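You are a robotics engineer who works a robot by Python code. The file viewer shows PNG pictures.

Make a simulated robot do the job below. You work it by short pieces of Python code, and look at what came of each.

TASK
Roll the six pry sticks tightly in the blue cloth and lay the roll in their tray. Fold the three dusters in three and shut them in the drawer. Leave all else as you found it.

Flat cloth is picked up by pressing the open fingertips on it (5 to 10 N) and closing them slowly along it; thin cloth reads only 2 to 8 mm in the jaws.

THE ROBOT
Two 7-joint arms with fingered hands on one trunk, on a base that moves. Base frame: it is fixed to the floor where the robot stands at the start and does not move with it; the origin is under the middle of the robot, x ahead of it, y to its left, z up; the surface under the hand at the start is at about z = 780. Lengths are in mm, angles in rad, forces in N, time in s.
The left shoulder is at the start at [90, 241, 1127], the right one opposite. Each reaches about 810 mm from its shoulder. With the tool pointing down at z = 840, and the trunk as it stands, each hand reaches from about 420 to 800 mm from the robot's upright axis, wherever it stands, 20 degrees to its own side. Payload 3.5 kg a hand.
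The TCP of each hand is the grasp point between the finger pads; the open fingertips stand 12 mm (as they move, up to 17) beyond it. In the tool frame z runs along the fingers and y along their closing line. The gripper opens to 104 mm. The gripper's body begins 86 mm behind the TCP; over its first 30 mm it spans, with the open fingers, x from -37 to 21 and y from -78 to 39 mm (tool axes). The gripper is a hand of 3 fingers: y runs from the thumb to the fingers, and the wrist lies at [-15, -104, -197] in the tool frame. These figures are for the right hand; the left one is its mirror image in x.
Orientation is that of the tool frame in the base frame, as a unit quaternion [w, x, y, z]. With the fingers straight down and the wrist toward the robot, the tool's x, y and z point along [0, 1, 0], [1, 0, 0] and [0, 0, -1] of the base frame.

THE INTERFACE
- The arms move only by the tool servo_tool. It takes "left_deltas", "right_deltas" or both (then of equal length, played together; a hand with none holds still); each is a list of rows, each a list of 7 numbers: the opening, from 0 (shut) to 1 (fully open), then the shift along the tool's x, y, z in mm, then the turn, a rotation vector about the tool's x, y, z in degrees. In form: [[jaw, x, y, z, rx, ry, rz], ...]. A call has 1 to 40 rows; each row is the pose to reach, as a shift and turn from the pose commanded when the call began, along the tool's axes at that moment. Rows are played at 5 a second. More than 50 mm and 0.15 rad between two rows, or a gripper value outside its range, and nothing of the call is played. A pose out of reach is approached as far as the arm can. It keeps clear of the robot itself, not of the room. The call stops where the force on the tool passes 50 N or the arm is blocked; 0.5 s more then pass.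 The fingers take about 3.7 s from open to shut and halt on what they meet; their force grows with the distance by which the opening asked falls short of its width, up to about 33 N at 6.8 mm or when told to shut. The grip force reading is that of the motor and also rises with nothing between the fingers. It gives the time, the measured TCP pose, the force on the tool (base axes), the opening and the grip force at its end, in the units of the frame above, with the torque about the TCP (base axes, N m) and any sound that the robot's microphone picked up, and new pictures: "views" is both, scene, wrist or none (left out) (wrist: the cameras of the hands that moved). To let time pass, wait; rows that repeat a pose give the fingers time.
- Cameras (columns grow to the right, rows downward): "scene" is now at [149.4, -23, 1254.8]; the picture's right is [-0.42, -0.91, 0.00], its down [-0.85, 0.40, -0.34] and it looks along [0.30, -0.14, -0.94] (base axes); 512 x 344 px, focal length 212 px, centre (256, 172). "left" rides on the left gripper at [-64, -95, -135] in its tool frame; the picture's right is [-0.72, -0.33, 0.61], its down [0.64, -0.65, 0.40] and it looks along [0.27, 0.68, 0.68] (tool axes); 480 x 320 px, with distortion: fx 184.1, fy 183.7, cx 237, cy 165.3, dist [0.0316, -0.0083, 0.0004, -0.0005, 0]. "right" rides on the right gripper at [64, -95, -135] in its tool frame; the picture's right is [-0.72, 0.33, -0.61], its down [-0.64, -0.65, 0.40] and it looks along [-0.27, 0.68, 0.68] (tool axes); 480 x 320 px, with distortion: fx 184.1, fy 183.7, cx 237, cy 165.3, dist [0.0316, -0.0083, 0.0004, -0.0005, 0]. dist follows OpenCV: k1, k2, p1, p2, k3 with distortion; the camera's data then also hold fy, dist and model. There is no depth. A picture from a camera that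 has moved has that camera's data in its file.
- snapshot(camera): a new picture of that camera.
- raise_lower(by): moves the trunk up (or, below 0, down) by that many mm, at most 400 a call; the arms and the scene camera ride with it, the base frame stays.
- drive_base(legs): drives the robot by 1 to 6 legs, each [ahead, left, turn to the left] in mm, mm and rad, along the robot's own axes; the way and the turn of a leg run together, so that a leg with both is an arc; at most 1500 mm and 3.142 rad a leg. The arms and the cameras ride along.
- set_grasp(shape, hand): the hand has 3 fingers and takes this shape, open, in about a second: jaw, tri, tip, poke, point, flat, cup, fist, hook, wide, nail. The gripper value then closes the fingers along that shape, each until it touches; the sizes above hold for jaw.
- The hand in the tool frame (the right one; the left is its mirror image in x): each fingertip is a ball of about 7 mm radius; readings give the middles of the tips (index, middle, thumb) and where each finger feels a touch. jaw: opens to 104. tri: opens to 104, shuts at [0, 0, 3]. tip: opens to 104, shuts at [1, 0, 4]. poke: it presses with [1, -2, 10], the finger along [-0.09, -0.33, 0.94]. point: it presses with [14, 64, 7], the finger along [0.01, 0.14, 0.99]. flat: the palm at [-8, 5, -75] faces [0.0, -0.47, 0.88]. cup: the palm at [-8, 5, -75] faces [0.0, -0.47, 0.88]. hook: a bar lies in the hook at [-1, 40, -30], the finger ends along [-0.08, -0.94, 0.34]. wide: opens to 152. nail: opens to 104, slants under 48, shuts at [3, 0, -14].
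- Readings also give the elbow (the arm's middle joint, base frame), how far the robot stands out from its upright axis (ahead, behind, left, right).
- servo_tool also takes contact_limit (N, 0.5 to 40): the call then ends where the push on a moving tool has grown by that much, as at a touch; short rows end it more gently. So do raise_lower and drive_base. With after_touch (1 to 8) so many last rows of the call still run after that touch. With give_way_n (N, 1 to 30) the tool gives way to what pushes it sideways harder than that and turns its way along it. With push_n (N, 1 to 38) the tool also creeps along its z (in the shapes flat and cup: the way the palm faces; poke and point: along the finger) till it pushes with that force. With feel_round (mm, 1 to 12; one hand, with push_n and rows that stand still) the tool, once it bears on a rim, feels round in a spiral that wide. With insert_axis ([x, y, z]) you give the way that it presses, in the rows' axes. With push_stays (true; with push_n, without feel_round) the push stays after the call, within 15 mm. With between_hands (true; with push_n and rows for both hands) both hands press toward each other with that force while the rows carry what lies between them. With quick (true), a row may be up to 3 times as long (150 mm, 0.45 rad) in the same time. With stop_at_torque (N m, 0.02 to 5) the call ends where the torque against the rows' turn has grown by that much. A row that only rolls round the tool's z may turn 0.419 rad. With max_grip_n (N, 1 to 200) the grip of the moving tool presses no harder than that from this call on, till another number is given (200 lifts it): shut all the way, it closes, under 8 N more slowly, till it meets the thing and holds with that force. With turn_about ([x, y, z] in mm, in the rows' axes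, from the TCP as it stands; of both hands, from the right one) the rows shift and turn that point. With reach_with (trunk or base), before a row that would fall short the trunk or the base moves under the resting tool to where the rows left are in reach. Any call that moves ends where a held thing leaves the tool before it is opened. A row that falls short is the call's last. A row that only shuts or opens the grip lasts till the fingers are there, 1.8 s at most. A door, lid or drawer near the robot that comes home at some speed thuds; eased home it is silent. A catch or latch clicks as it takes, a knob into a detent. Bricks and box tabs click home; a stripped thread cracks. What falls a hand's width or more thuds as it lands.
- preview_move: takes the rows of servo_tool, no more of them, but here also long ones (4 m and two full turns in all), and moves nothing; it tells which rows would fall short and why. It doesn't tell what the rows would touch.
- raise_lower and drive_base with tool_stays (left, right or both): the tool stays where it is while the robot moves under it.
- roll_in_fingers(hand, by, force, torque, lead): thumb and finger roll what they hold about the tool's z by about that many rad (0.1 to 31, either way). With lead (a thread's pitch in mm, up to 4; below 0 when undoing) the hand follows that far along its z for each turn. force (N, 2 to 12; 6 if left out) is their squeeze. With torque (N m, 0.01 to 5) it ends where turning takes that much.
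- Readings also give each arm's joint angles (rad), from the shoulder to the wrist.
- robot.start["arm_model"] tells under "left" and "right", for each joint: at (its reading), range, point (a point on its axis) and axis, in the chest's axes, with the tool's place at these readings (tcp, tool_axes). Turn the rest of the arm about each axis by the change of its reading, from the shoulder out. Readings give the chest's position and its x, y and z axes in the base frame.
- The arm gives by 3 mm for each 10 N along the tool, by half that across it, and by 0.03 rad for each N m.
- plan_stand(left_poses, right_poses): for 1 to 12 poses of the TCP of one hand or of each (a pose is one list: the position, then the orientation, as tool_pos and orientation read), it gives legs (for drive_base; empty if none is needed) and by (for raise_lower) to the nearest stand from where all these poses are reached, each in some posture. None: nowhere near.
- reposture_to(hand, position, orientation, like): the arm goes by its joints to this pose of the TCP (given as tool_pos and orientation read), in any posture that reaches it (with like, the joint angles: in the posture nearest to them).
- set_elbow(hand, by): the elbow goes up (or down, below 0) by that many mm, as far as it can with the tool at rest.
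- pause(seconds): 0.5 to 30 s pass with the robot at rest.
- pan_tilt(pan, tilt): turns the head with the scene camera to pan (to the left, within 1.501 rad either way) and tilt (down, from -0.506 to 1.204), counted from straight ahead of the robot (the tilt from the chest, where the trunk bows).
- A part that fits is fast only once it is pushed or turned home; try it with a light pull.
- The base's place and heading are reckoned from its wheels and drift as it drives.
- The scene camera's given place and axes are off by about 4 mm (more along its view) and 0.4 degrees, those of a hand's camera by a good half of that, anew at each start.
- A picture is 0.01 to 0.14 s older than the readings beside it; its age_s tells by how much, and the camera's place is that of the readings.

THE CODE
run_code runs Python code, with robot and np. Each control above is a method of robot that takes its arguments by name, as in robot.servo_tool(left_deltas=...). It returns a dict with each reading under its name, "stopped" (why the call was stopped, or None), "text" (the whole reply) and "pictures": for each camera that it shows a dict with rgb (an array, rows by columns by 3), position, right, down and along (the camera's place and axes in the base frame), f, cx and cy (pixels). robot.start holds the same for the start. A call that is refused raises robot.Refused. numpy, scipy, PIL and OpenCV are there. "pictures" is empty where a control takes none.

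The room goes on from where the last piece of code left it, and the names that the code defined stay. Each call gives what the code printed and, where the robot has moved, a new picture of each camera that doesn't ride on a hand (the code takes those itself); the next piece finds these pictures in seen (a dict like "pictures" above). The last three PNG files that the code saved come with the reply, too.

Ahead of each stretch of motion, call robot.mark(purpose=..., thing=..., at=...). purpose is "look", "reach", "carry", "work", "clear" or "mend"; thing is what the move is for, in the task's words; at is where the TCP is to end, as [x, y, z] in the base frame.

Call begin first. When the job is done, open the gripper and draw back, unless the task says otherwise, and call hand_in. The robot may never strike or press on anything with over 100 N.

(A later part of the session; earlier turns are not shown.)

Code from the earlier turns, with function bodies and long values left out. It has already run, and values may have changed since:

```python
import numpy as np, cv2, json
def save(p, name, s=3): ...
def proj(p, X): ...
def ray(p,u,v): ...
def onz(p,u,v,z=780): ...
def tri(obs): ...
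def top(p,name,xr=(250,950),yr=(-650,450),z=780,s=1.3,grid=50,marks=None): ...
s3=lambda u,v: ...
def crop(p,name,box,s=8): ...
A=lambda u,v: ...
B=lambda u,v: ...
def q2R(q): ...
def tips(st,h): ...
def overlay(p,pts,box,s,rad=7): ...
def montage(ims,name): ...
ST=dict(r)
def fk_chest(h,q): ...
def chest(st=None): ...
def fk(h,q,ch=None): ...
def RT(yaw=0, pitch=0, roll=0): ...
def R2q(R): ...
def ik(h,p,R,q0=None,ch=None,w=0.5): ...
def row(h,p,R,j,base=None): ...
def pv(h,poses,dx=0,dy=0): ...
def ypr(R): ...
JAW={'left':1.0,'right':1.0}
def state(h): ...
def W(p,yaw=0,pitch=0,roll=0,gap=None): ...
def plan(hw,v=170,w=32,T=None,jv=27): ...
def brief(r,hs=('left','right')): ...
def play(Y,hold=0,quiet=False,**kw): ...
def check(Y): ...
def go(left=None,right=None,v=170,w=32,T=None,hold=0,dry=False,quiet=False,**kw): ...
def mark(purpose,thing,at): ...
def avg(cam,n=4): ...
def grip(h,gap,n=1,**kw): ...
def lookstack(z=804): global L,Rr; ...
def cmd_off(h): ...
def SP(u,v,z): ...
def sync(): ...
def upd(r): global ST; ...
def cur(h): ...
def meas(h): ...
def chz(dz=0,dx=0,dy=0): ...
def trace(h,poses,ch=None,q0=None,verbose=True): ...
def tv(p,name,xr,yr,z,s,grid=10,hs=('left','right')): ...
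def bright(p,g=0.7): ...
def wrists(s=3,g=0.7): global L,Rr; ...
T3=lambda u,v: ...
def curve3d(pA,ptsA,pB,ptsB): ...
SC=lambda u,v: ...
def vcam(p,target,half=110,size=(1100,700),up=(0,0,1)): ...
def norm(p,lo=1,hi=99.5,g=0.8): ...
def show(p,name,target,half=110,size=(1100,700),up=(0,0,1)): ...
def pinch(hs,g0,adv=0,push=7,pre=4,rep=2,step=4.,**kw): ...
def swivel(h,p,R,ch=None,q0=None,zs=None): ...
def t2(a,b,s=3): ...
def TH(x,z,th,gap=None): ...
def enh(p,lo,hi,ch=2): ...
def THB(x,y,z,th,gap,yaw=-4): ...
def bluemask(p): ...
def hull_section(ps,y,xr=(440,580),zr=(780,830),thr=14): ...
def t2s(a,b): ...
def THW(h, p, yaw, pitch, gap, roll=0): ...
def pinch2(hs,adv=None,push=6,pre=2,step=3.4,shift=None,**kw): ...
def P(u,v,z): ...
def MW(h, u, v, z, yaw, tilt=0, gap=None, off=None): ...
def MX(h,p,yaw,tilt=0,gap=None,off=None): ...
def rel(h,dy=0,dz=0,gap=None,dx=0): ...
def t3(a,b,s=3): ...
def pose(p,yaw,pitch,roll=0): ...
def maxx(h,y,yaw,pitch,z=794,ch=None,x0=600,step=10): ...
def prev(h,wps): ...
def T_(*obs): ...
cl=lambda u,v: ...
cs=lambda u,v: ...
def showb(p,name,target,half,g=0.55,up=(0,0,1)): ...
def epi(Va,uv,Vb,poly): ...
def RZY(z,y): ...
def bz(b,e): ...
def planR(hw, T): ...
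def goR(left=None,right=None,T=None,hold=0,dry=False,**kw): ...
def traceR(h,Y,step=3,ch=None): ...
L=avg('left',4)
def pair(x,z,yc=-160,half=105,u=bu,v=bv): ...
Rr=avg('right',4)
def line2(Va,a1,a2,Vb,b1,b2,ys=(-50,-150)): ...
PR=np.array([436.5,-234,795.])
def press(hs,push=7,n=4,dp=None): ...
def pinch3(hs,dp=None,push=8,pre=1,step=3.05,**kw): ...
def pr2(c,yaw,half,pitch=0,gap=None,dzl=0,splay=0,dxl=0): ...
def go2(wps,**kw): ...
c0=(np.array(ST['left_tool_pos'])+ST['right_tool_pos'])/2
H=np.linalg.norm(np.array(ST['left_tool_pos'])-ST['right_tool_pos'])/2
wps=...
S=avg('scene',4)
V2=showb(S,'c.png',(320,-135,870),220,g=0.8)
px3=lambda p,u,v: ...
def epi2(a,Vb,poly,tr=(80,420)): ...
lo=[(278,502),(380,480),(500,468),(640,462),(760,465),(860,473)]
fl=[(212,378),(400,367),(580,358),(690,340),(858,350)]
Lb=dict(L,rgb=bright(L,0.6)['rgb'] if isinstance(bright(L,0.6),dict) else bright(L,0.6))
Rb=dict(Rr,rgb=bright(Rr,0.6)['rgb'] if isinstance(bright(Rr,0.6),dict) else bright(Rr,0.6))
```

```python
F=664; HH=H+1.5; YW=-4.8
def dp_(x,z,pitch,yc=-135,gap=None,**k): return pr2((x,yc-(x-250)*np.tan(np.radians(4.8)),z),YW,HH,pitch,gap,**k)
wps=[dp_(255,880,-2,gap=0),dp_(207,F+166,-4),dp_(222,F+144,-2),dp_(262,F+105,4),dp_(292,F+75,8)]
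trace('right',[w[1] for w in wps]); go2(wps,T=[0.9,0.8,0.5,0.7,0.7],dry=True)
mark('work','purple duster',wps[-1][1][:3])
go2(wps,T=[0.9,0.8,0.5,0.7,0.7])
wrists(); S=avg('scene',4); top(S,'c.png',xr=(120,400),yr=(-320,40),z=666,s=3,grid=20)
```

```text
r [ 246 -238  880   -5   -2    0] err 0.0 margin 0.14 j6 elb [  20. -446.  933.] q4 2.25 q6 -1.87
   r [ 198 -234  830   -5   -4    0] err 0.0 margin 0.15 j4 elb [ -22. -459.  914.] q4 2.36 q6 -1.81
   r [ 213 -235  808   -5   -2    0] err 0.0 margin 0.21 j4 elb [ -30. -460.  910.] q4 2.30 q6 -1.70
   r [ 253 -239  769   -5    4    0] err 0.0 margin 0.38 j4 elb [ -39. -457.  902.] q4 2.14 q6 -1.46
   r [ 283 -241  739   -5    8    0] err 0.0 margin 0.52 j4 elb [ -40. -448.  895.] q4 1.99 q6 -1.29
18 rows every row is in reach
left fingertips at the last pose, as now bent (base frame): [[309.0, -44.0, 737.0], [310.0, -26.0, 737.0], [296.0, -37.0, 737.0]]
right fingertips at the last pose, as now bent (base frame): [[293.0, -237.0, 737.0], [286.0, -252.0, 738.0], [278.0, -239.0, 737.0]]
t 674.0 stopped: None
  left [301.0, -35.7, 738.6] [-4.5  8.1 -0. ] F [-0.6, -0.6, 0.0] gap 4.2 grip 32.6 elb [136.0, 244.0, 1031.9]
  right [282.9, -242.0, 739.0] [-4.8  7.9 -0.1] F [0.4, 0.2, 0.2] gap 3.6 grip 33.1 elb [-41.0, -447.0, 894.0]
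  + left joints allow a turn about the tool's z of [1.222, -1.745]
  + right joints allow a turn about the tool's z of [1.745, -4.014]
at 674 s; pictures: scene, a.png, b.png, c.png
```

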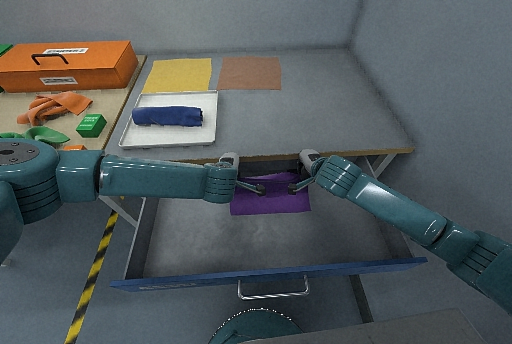

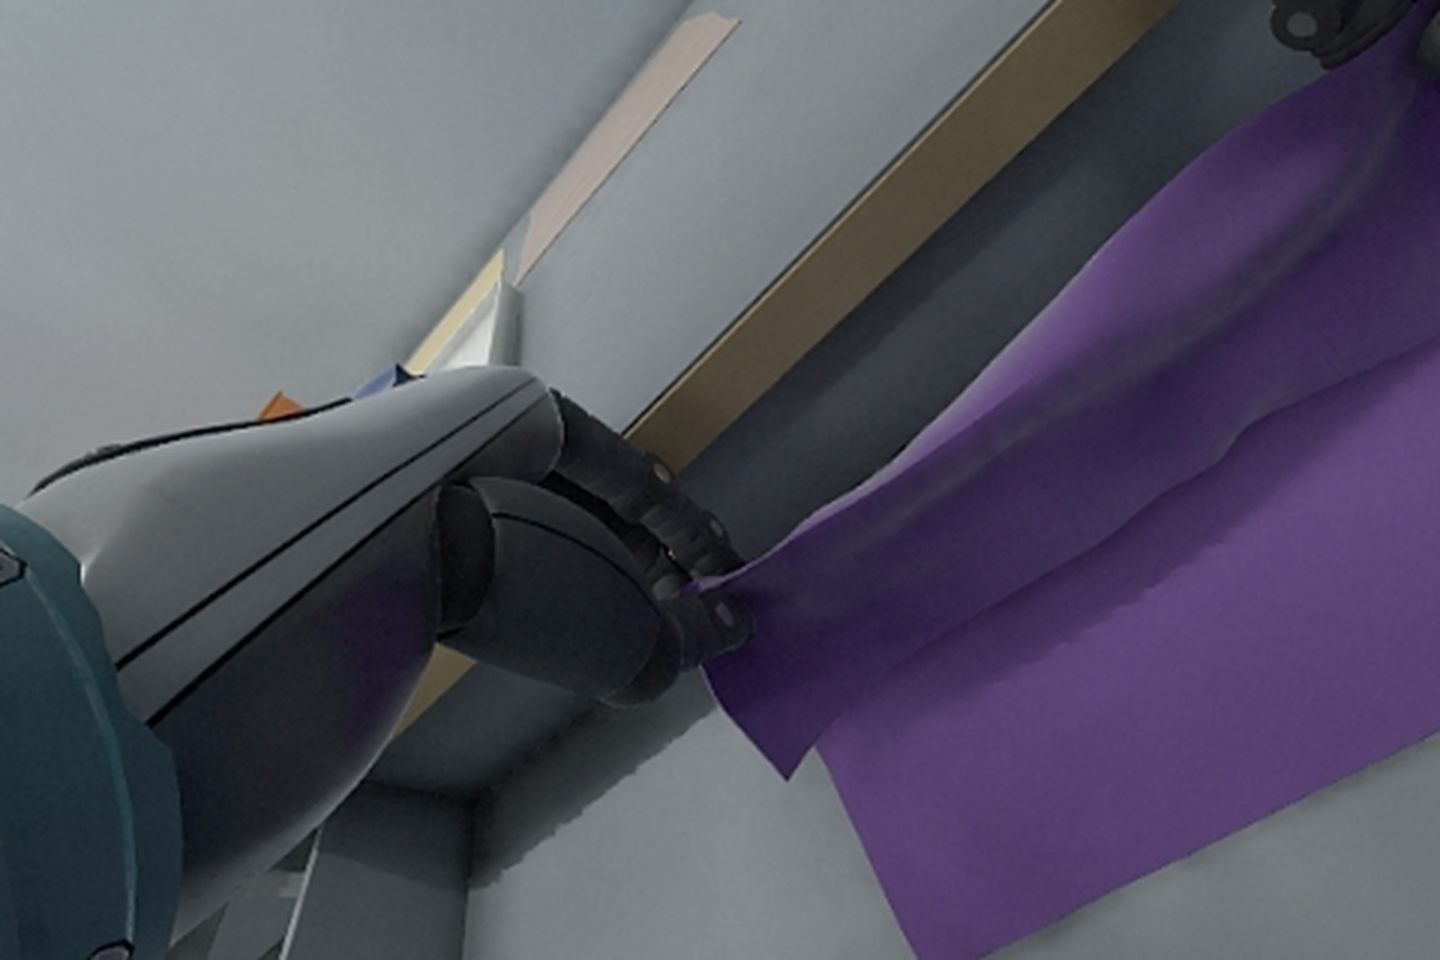

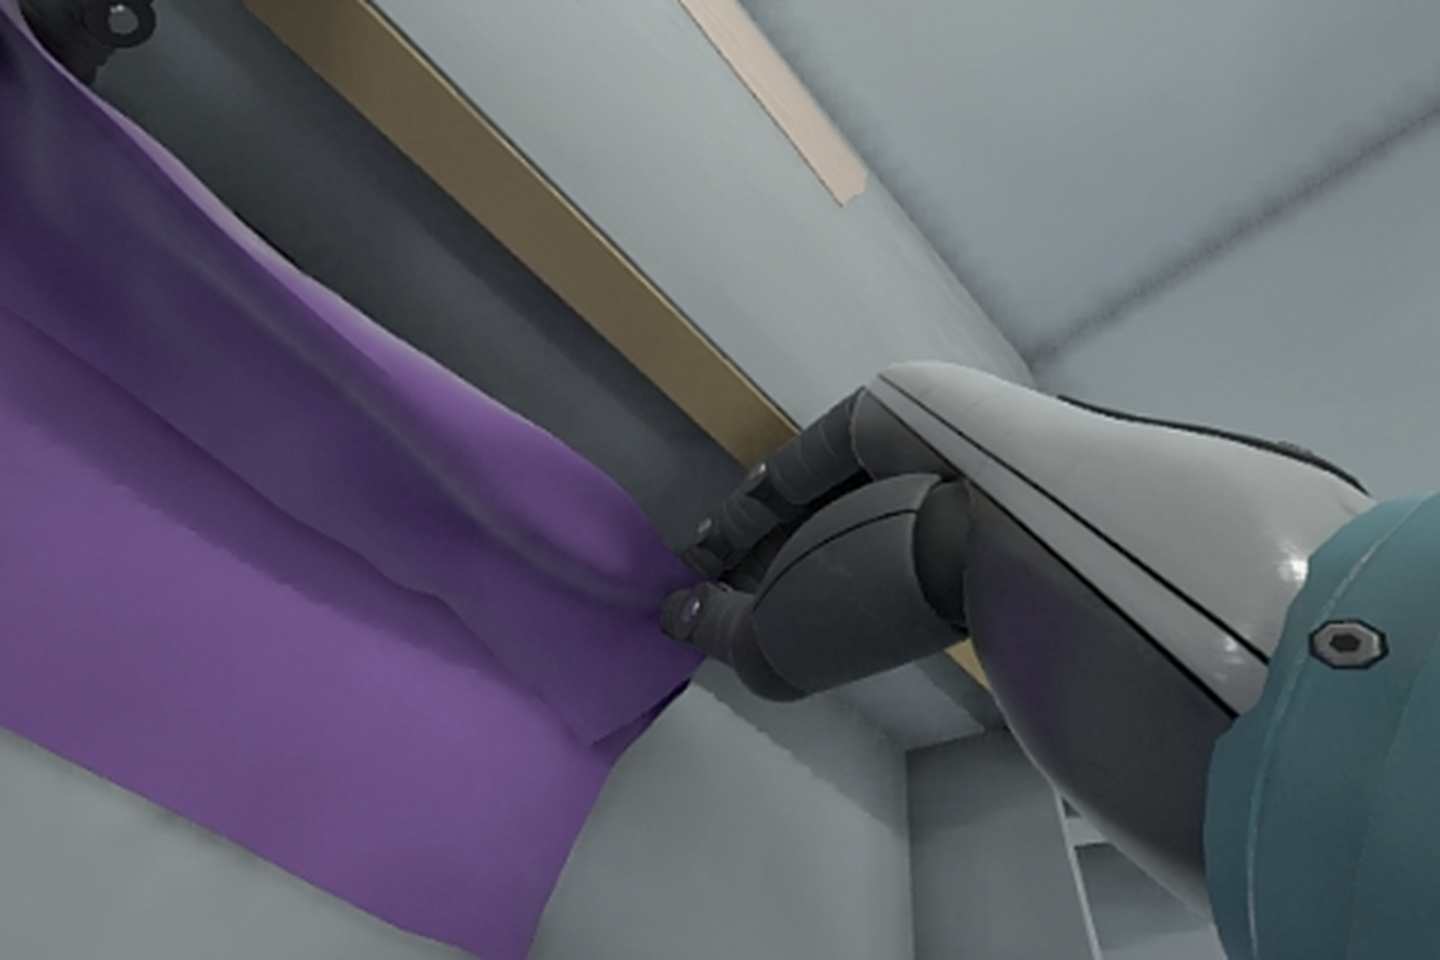

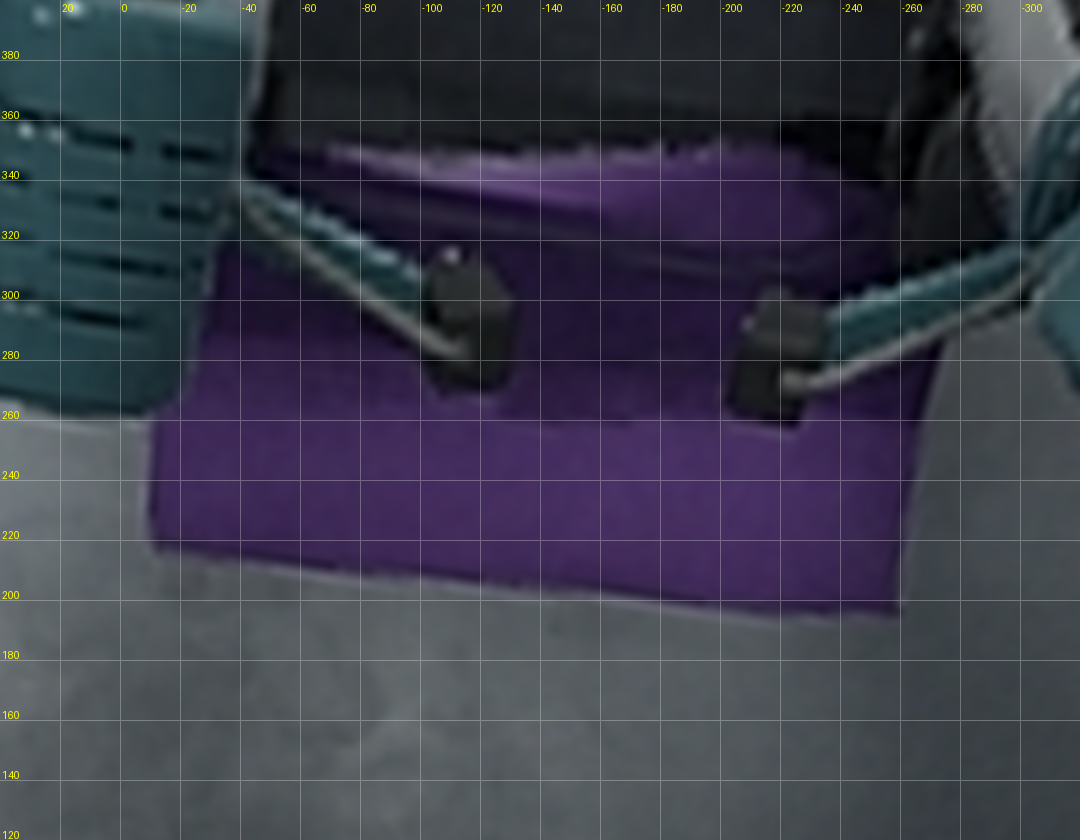

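```python
V2=showb(S,'c.png',(230,-135,666),170,g=0.8)
q3=lambda u,v:((u+.5)/3-.5,(v+.5)/3-.5)
for z in (660,664,668,672):
    print(z,'L',[onz(L,*q3(*uv),z).round(1)[:2].tolist() for uv in [(980,957),(1200,850),(1436,734)]],'R',[onz(Rr,*q3(*uv),z).round(1)[:2].tolist() for uv in [(2,729),(240,847),(478,957)]])
for z in (660,664,668,672): print(z,[onz(S,*proj(S,np.array([x,y,666.])),z).round(1)[:2].tolist() for x,y in [(216,-11),(210,-60),(203,-140),(196,-220),(195,-259)]])
print(onz(L,*q3(470,870),664),onz(L,*q3(465,950),664),onz(L,*q3(470,870),668),onz(Rr,*q3(912,900),664),onz(Rr,*q3(912,900),668))
```

```text
660 L [[217.1, -23.5], [212.1, -86.1], [208.1, -139.4]] R [[209.3, -126.0], [204.4, -181.0], [199.8, -250.5]]
664 L [[216.5, -24.9], [211.5, -86.1], [207.6, -138.4]] R [[208.7, -126.9], [203.8, -180.7], [199.3, -248.8]]
668 L [[215.8, -26.2], [211.0, -86.2], [207.1, -137.4]] R [[208.0, -127.7], [203.2, -180.5], [198.8, -247.2]]
672 L [[215.2, -27.6], [210.4, -86.3], [206.6, -136.4]] R [[207.3, -128.6], [202.7, -180.3], [198.4, -245.6]]
660 [[218.8, -10.6], [212.8, -60.1], [205.7, -140.9], [198.6, -221.7], [197.6, -261.1]]
664 [[217.0, -10.9], [211.0, -60.1], [203.9, -140.3], [196.9, -220.6], [195.9, -259.7]]
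668 [[215.1, -11.2], [209.1, -60.0], [202.1, -139.7], [195.2, -219.5], [194.2, -258.3]]
672 [[213.2, -11.4], [207.3, -60.0], [200.4, -139.2], [193.4, -218.4], [192.4, -257.0]]
[359.69920031 211.00279168 664.        ] [322.68914335 211.4383529  664.        ] [356.0916153  204.80653504 668.        ] [ 273.25539018 -454.81445713  664.        ] [ 271.26858587 -448.96769239  668.        ]
at 674 s; pictures: c.png
```

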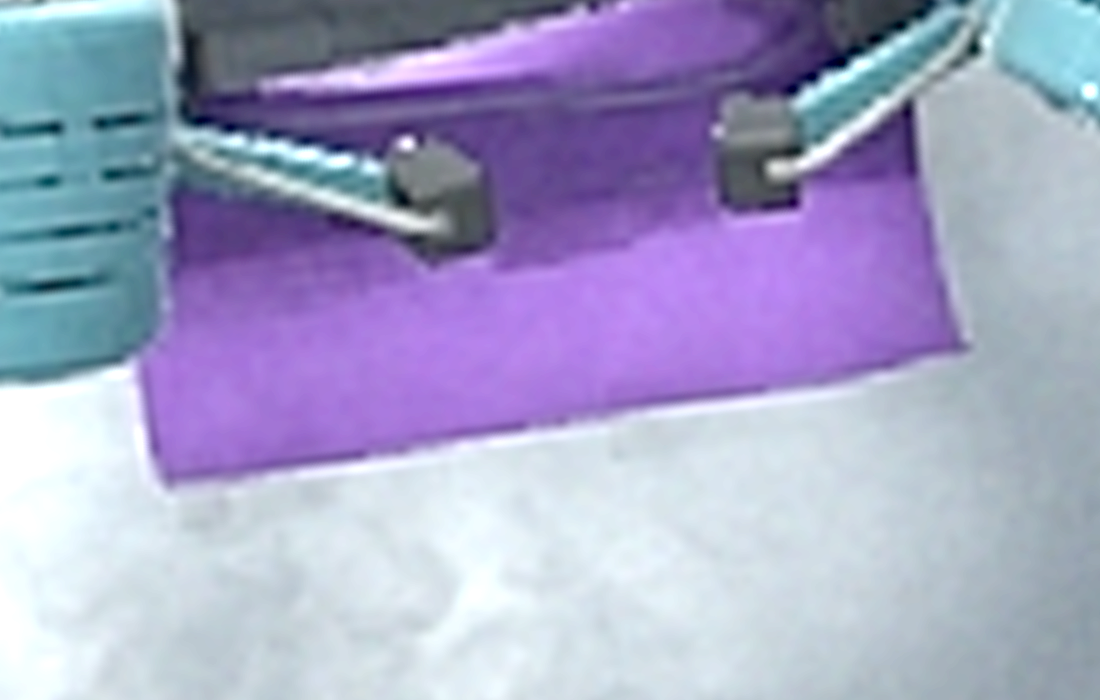

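```python
wps=[dp_(272,F+71,10),dp_(246,F+47,15),dp_(227,F+21,22)]
trace('right',[w[1] for w in wps])
mark('work','purple duster',wps[-1][1][:3])
go2(wps,T=[0.6,0.6,0.7],hold=1)
wrists(); S=avg('scene',4); top(S,'c.png',xr=(120,400),yr=(-320,40),z=668,s=3,grid=20)
```

```text
r [ 263 -240  735   -5   10    0] err 0.0 margin 0.46 j4 elb [ -59. -452.  890.] q4 2.06 q6 -1.28
   r [ 237 -237  711   -5   15    0] err 0.0 margin 0.44 j4 elb [ -93. -456.  882.] q4 2.08 q6 -1.19
   r [ 218 -236  685   -5   22    0] err 0.0 margin 0.49 j4 elb [-126. -452.  875.] q4 2.02 q6 -1.07
t 676.7 stopped: None
  left [235.1, -30.7, 685.6] [-4.8 21.9 -0.2] F [-0.3, -0.4, 0.2] gap 4.2 grip 32.8 elb [102.9, 243.0, 961.0]
  right [218.0, -235.9, 684.9] [-4.7 21.8 -0.2] F [0.6, 0.7, 0.0] gap 3.6 grip 32.9 elb [-130.0, -449.0, 872.0]
  + left joints allow a turn about the tool's z of [3.84, -1.92]
  + right joints allow a turn about the tool's z of [1.571, -1.745]
at 677 s; pictures: scene, a.png, b.png, c.png
```

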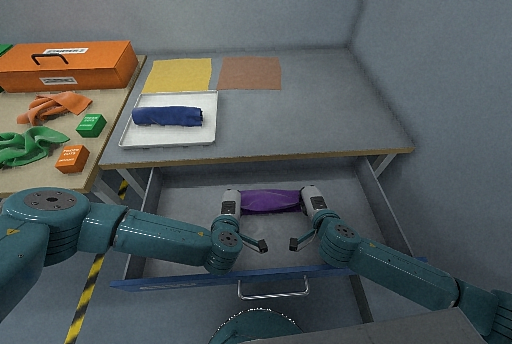

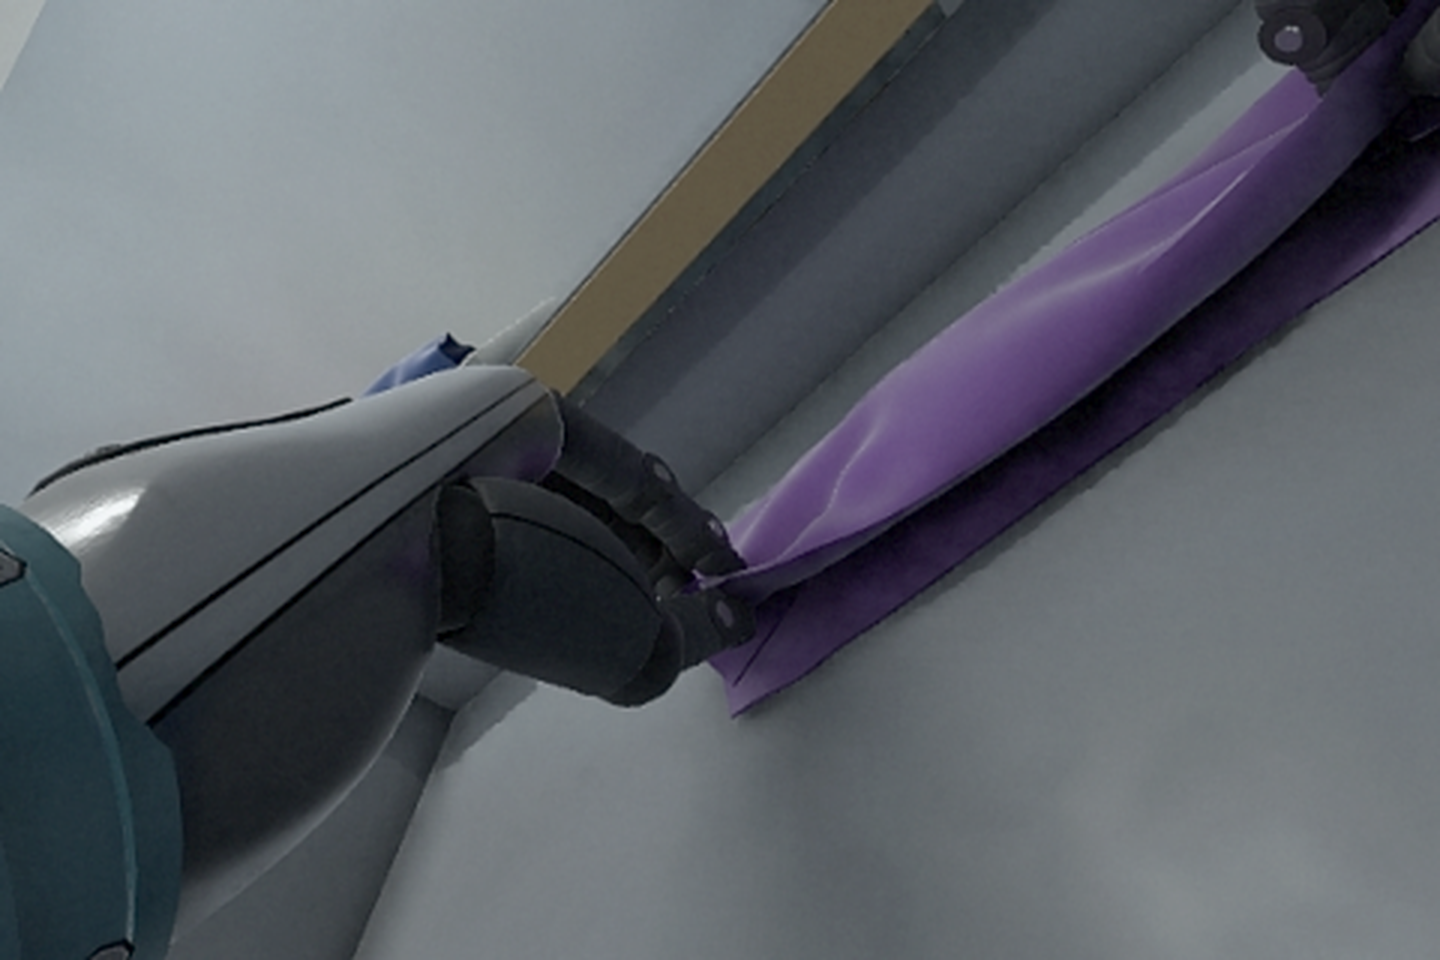

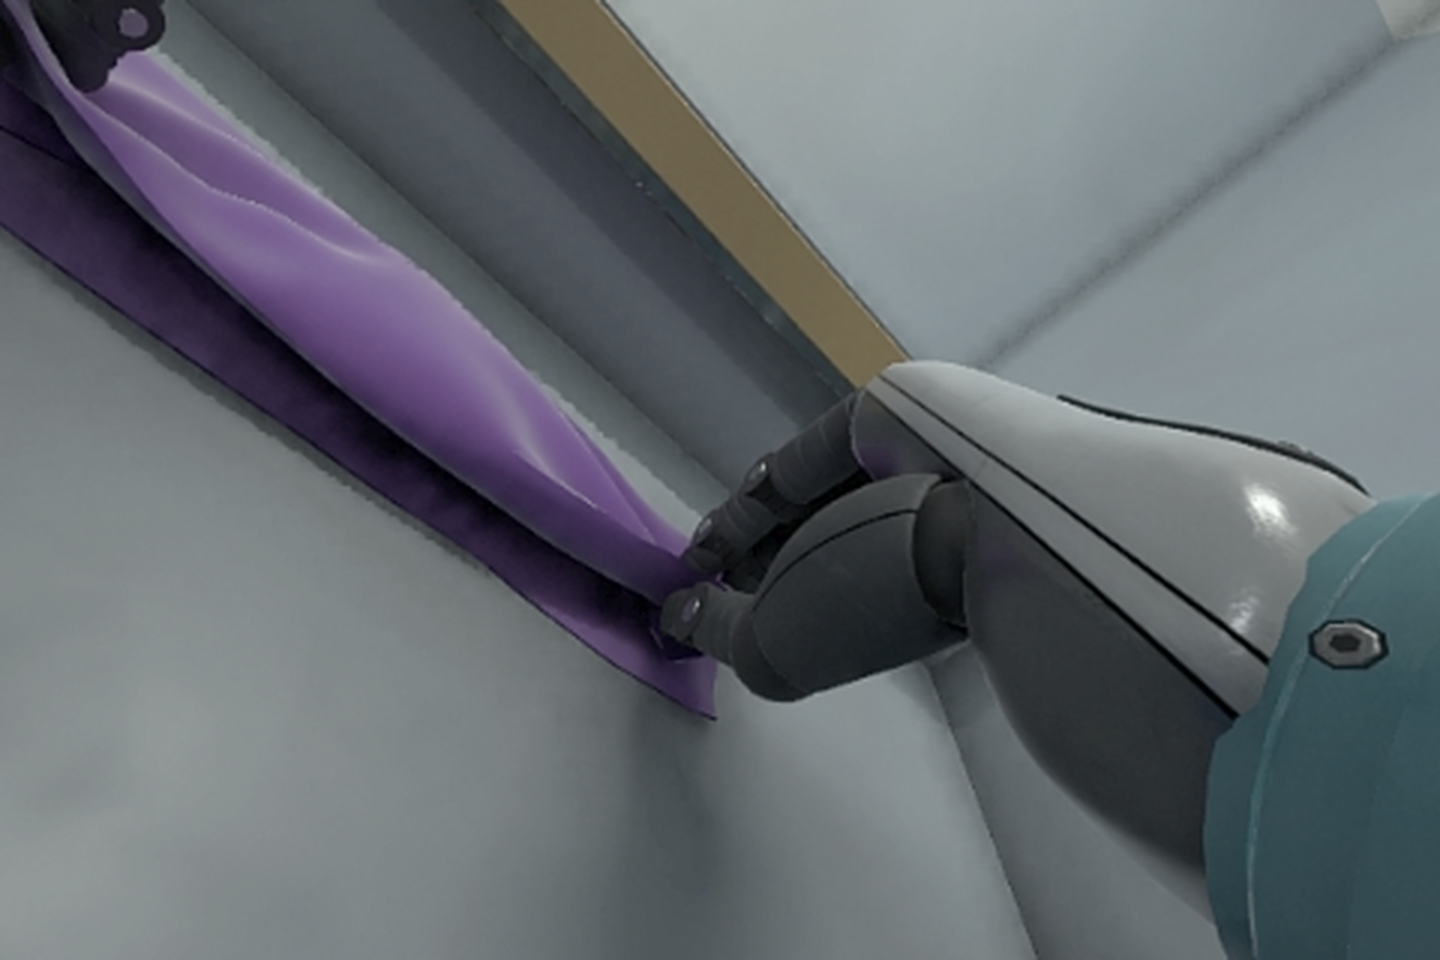

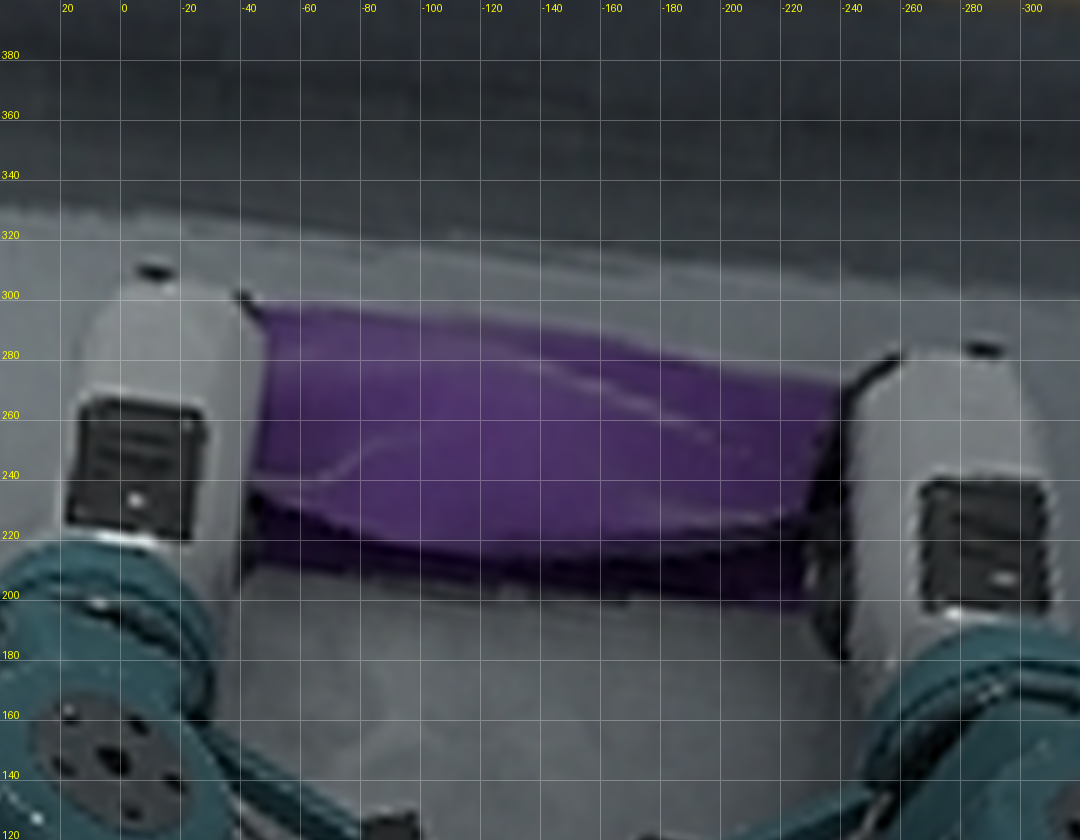

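```python
L=avg('left',10); Rr=avg('right',10)
VA=showb(L,'a.png',(228,-40,672),55,g=0.5); VB=showb(Rr,'b.png',(212,-235,672),55,g=0.5); VC=showb(L,'c.png',(222,-215,672),70,g=0.5)
print(onz(L,*q3(735,716),666),onz(L,*q3(740,685),668),onz(L,*q3(795,598),668),onz(Rr,*q3(716,718),666),onz(Rr,*q3(668,658),668))
```

```text
[217.52988443 -10.61999493 666.        ] [224.42189672 -16.32337367 668.        ] [239.70881281 -45.11391707 668.        ] [ 201.81409294 -264.48851649  666.        ] [ 210.27388855 -241.42408955  668.        ]
at 677 s; pictures: a.png, b.png, c.png
```

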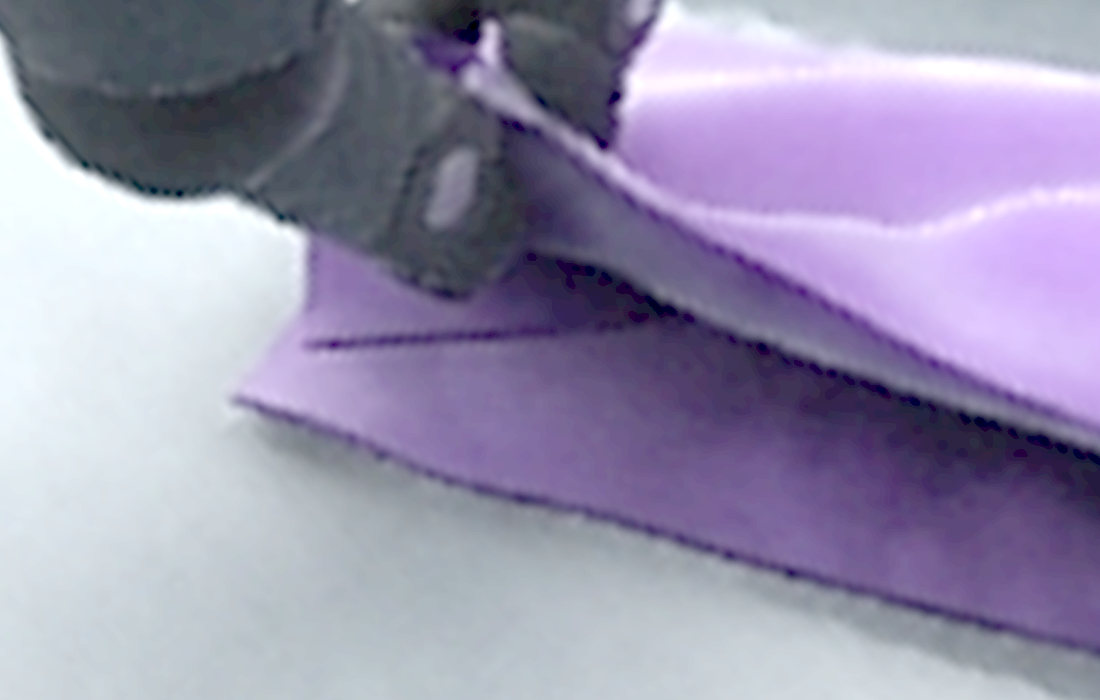

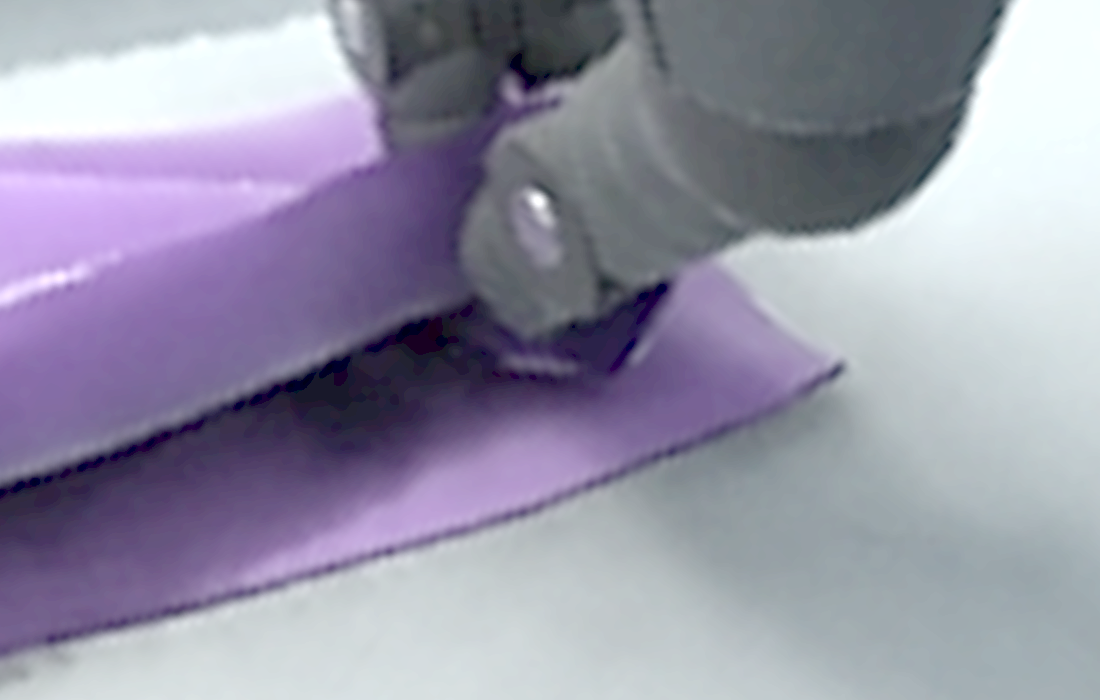

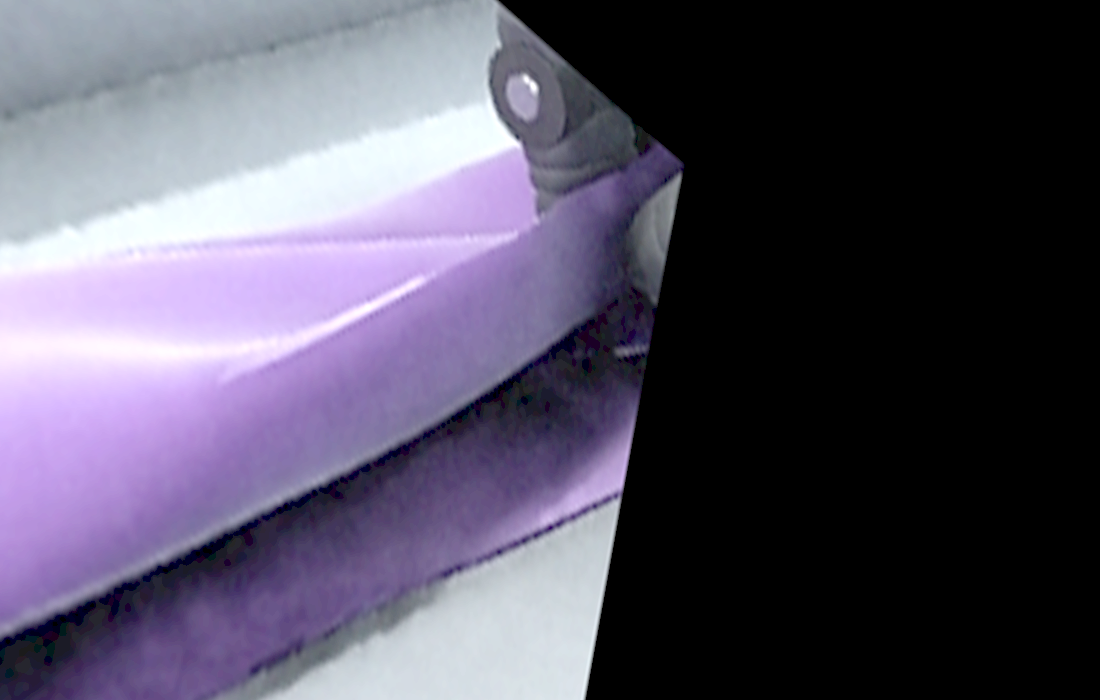

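```python
wps=[dp_(248,F+50,24),dp_(278,F+80,34),dp_(294,F+92,44)]
trace('right',[w[1] for w in wps]); trace('left',[w[0] for w in wps])
mark('mend','purple duster',wps[-1][1][:3])
go2(wps,T=[0.6,0.6,0.6],hold=1)
wrists(); S=avg('scene',4); V2=showb(S,'c.png',(270,-135,700),170,g=0.6)
VA=showb(L,'a.png',(285,-90,705),120,g=0.5); VB=showb(Rr,'b.png',(275,-190,705),120,g=0.5)
```

```text
r [ 239 -238  714   -5   24    0] err 0.0 margin 0.45 j4 elb [-116. -452.  875.] q4 2.06 q6 -1.09
   r [ 269 -240  744   -5   34    0] err 0.0 margin 0.48 j4 elb [-113. -448.  873.] q4 2.03 q6 -1.02
   r [ 285 -241  756   -5   44    0] err 0.0 margin 0.57 j4 elb [-116. -441.  868.] q4 1.95 q6 -0.95
   l [257 -32 714  -5  24   0] err 0.0 margin 0.53 j6 elb [112. 246. 977.] q4 1.78 q6 -1.48
   l [287 -35 744  -5  34   0] err 0.0 margin 0.48 j6 elb [116. 242. 983.] q4 1.74 q6 -1.53
   l [303 -36 756  -5  44   0] err 0.0 margin 0.42 j6 elb [113. 232. 976.] q4 1.66 q6 -1.59
t 679.1 stopped: None
  left [302.3, -35.6, 755.9] [-4.9 44.2  0.2] F [-0.6, -0.3, 0.1] gap 3.9 grip 32.5 elb [106.0, 238.0, 965.0]
  right [285.0, -241.3, 756.3] [-4.9 44.3  0.1] F [0.5, 0.8, 0.7] gap 3.6 grip 33.0 elb [-120.0, -438.0, 866.0]
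  + left joints allow a turn about the tool's z of [2.094, -2.094]
  + right joints allow a turn about the tool's z of [1.396, -2.094]
at 679 s; pictures: scene, c.png, a.png, b.png
```

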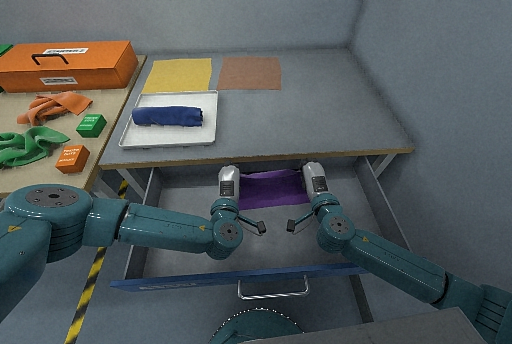

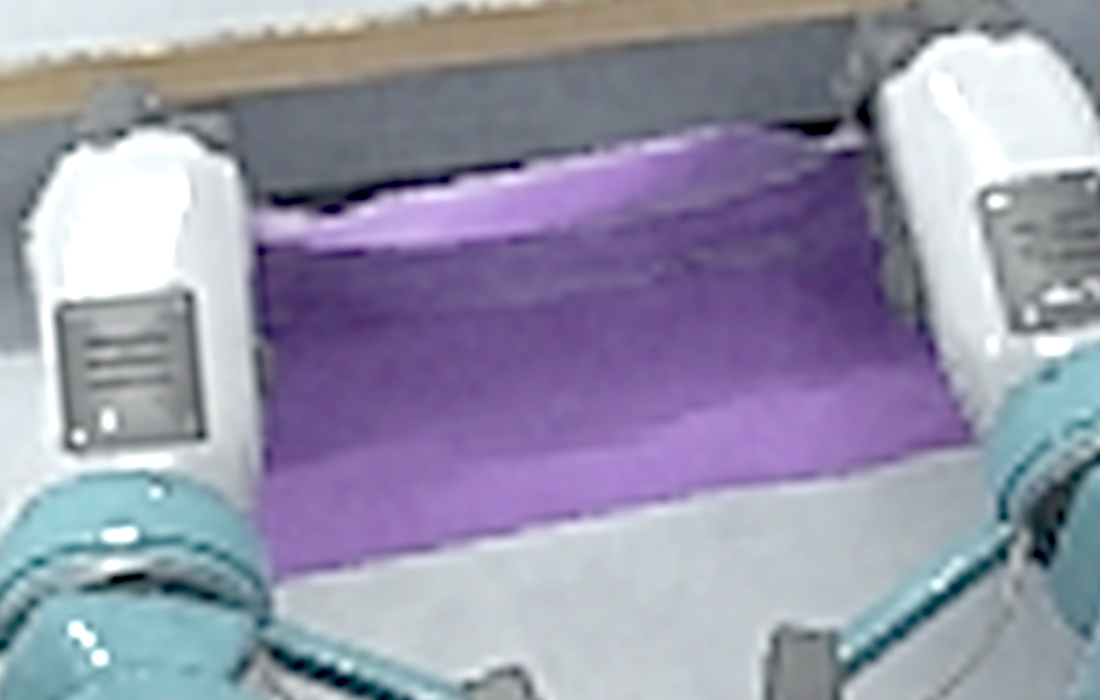

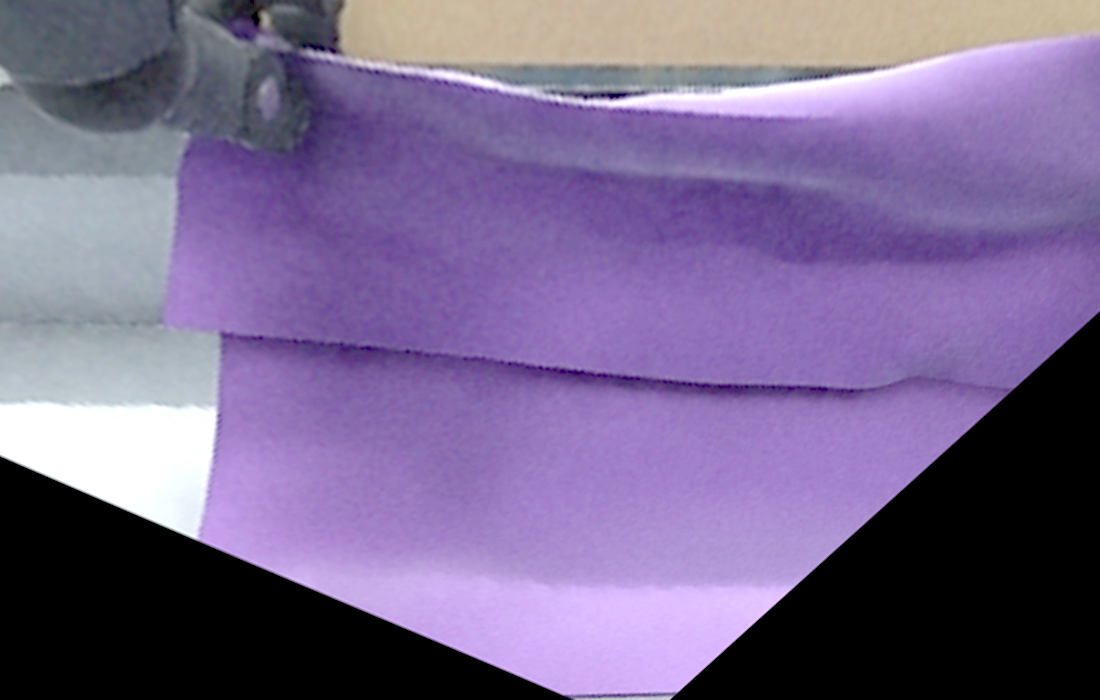

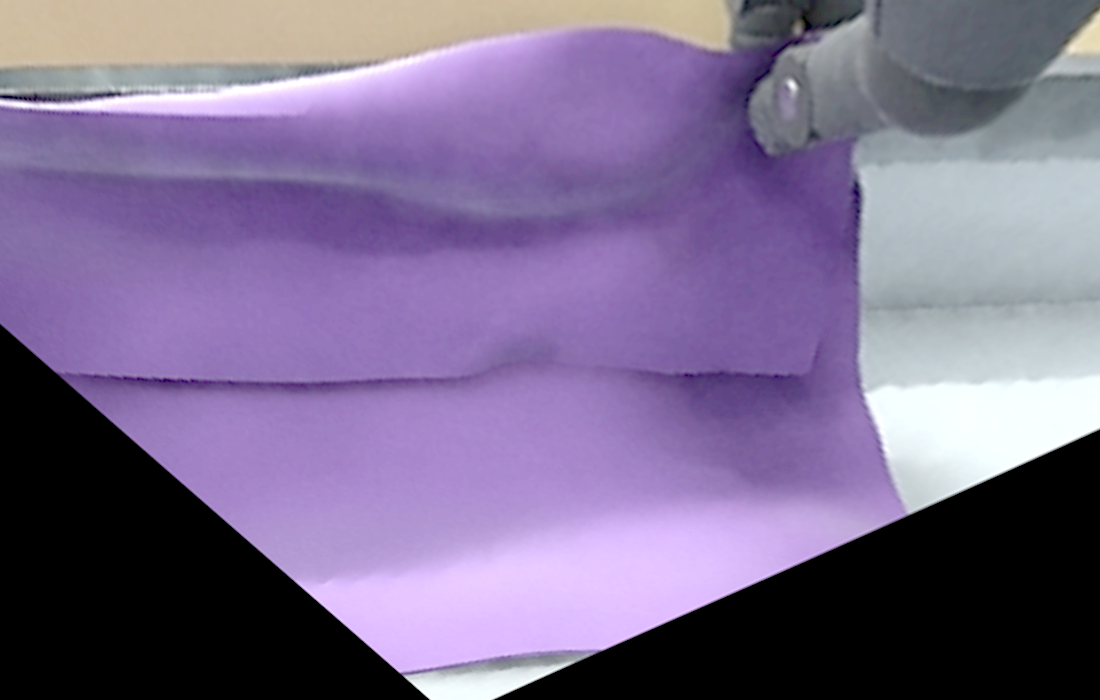

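```python
print('kink',T_((VA,(915,378)),(VB,(535,365))))
VA2=showb(L,'a.png',(275,-215,690),90,g=0.5); VB2=showb(Rr,'b.png',(295,-45,700),90,g=0.5)
for uv in [(165,326),(400,351),(700,384)]:
    d=ray(VA,*uv); print(uv,[(VA['position']+d*(x-VA['position'][0])/d[0]).round().tolist() for x in (270,285,300)])
for uv in [(810,374),(300,381)]:
    d=ray(VB,*uv); print(uv,[(VB['position']+d*(x-VB['position'][0])/d[0]).round().tolist() for x in (260,275,290)])
print(onz(VA,640,695,666),onz(VB,500,658,666))
```

```text
kink (array([ 321.6, -193.7,  674.6]), [0.1, 0.1])
(165, 326) [[270.0, -16.0, 719.0], [285.0, -9.0, 712.0], [300.0, -1.0, 705.0]]
(400, 351) [[270.0, -60.0, 713.0], [285.0, -57.0, 705.0], [300.0, -55.0, 697.0]]
(700, 384) [[270.0, -120.0, 705.0], [285.0, -124.0, 696.0], [300.0, -128.0, 687.0]]
(810, 374) [[260.0, -244.0, 702.0], [275.0, -253.0, 693.0], [290.0, -262.0, 683.0]]
(300, 381) [[260.0, -140.0, 711.0], [275.0, -137.0, 703.0], [290.0, -134.0, 694.0]]
[ 227.78009185 -104.47976451  666.        ] [ 228.51874529 -172.43012062  666.        ]
at 679 s; pictures: a.png, b.png
```

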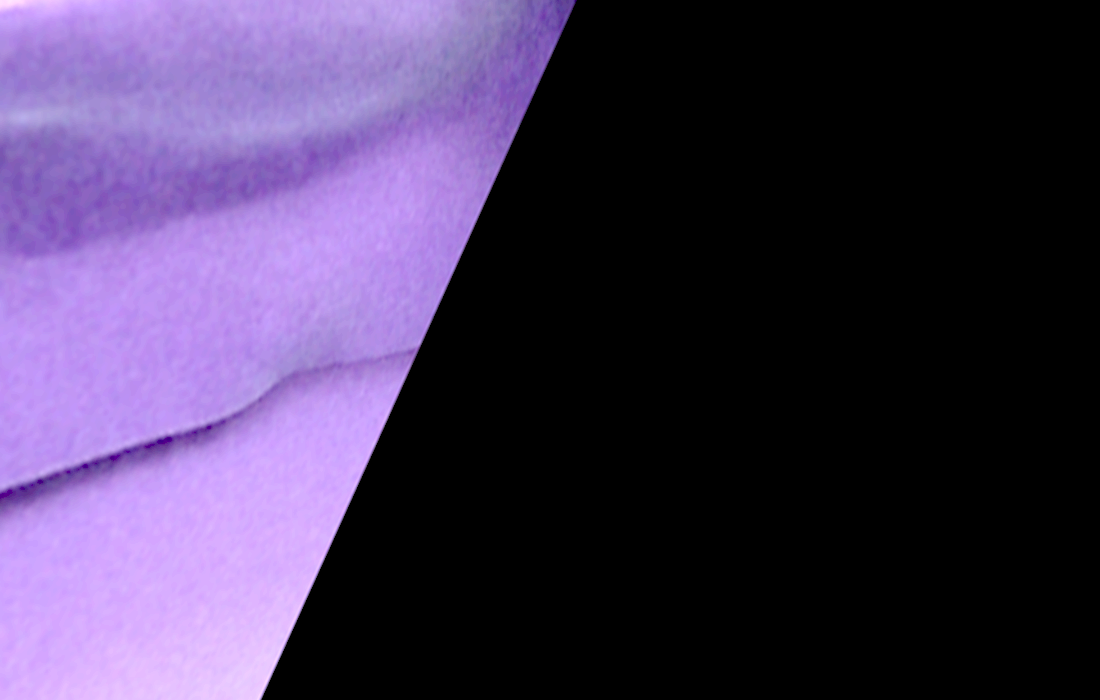

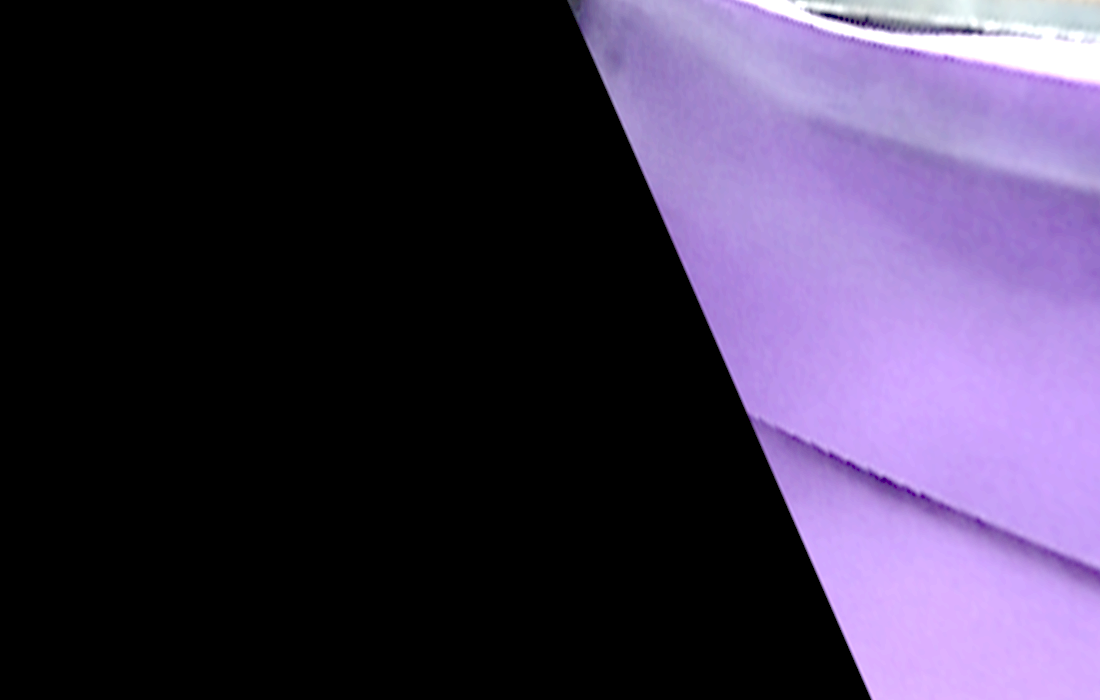

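```python
wps=[dp_(274,F+81,44),dp_(255,F+55,37),dp_(245,F+23,26)]
mark('work','purple duster',wps[-1][1][:3])
go2(wps,T=[0.6,0.6,0.7],hold=1)
L=avg('left',8); Rr=avg('right',8); S=avg('scene',4)
VA=showb(L,'a.png',(250,-60,672),90,g=0.5); VB=showb(Rr,'b.png',(235,-215,672),90,g=0.5); top(S,'c.png',xr=(120,400),yr=(-320,40),z=668,s=3,grid=20)
```

```text
t 681.6 stopped: None
  left [253.4, -32.0, 687.7] [-4.8 25.8  0.1] F [0.0, -0.6, 0.4] gap 3.9 grip 32.9 elb [94.0, 245.0, 950.0]
  right [236.5, -237.5, 686.8] [-5.  25.8  0.3] F [1.1, 0.3, -0.2] gap 3.6 grip 32.8 elb [-127.0, -444.0, 870.0]
  + left joints allow a turn about the tool's z of [3.84, -2.094]
  + right joints allow a turn about the tool's z of [1.571, -1.745]
at 682 s; pictures: scene, a.png, b.png, c.png
```

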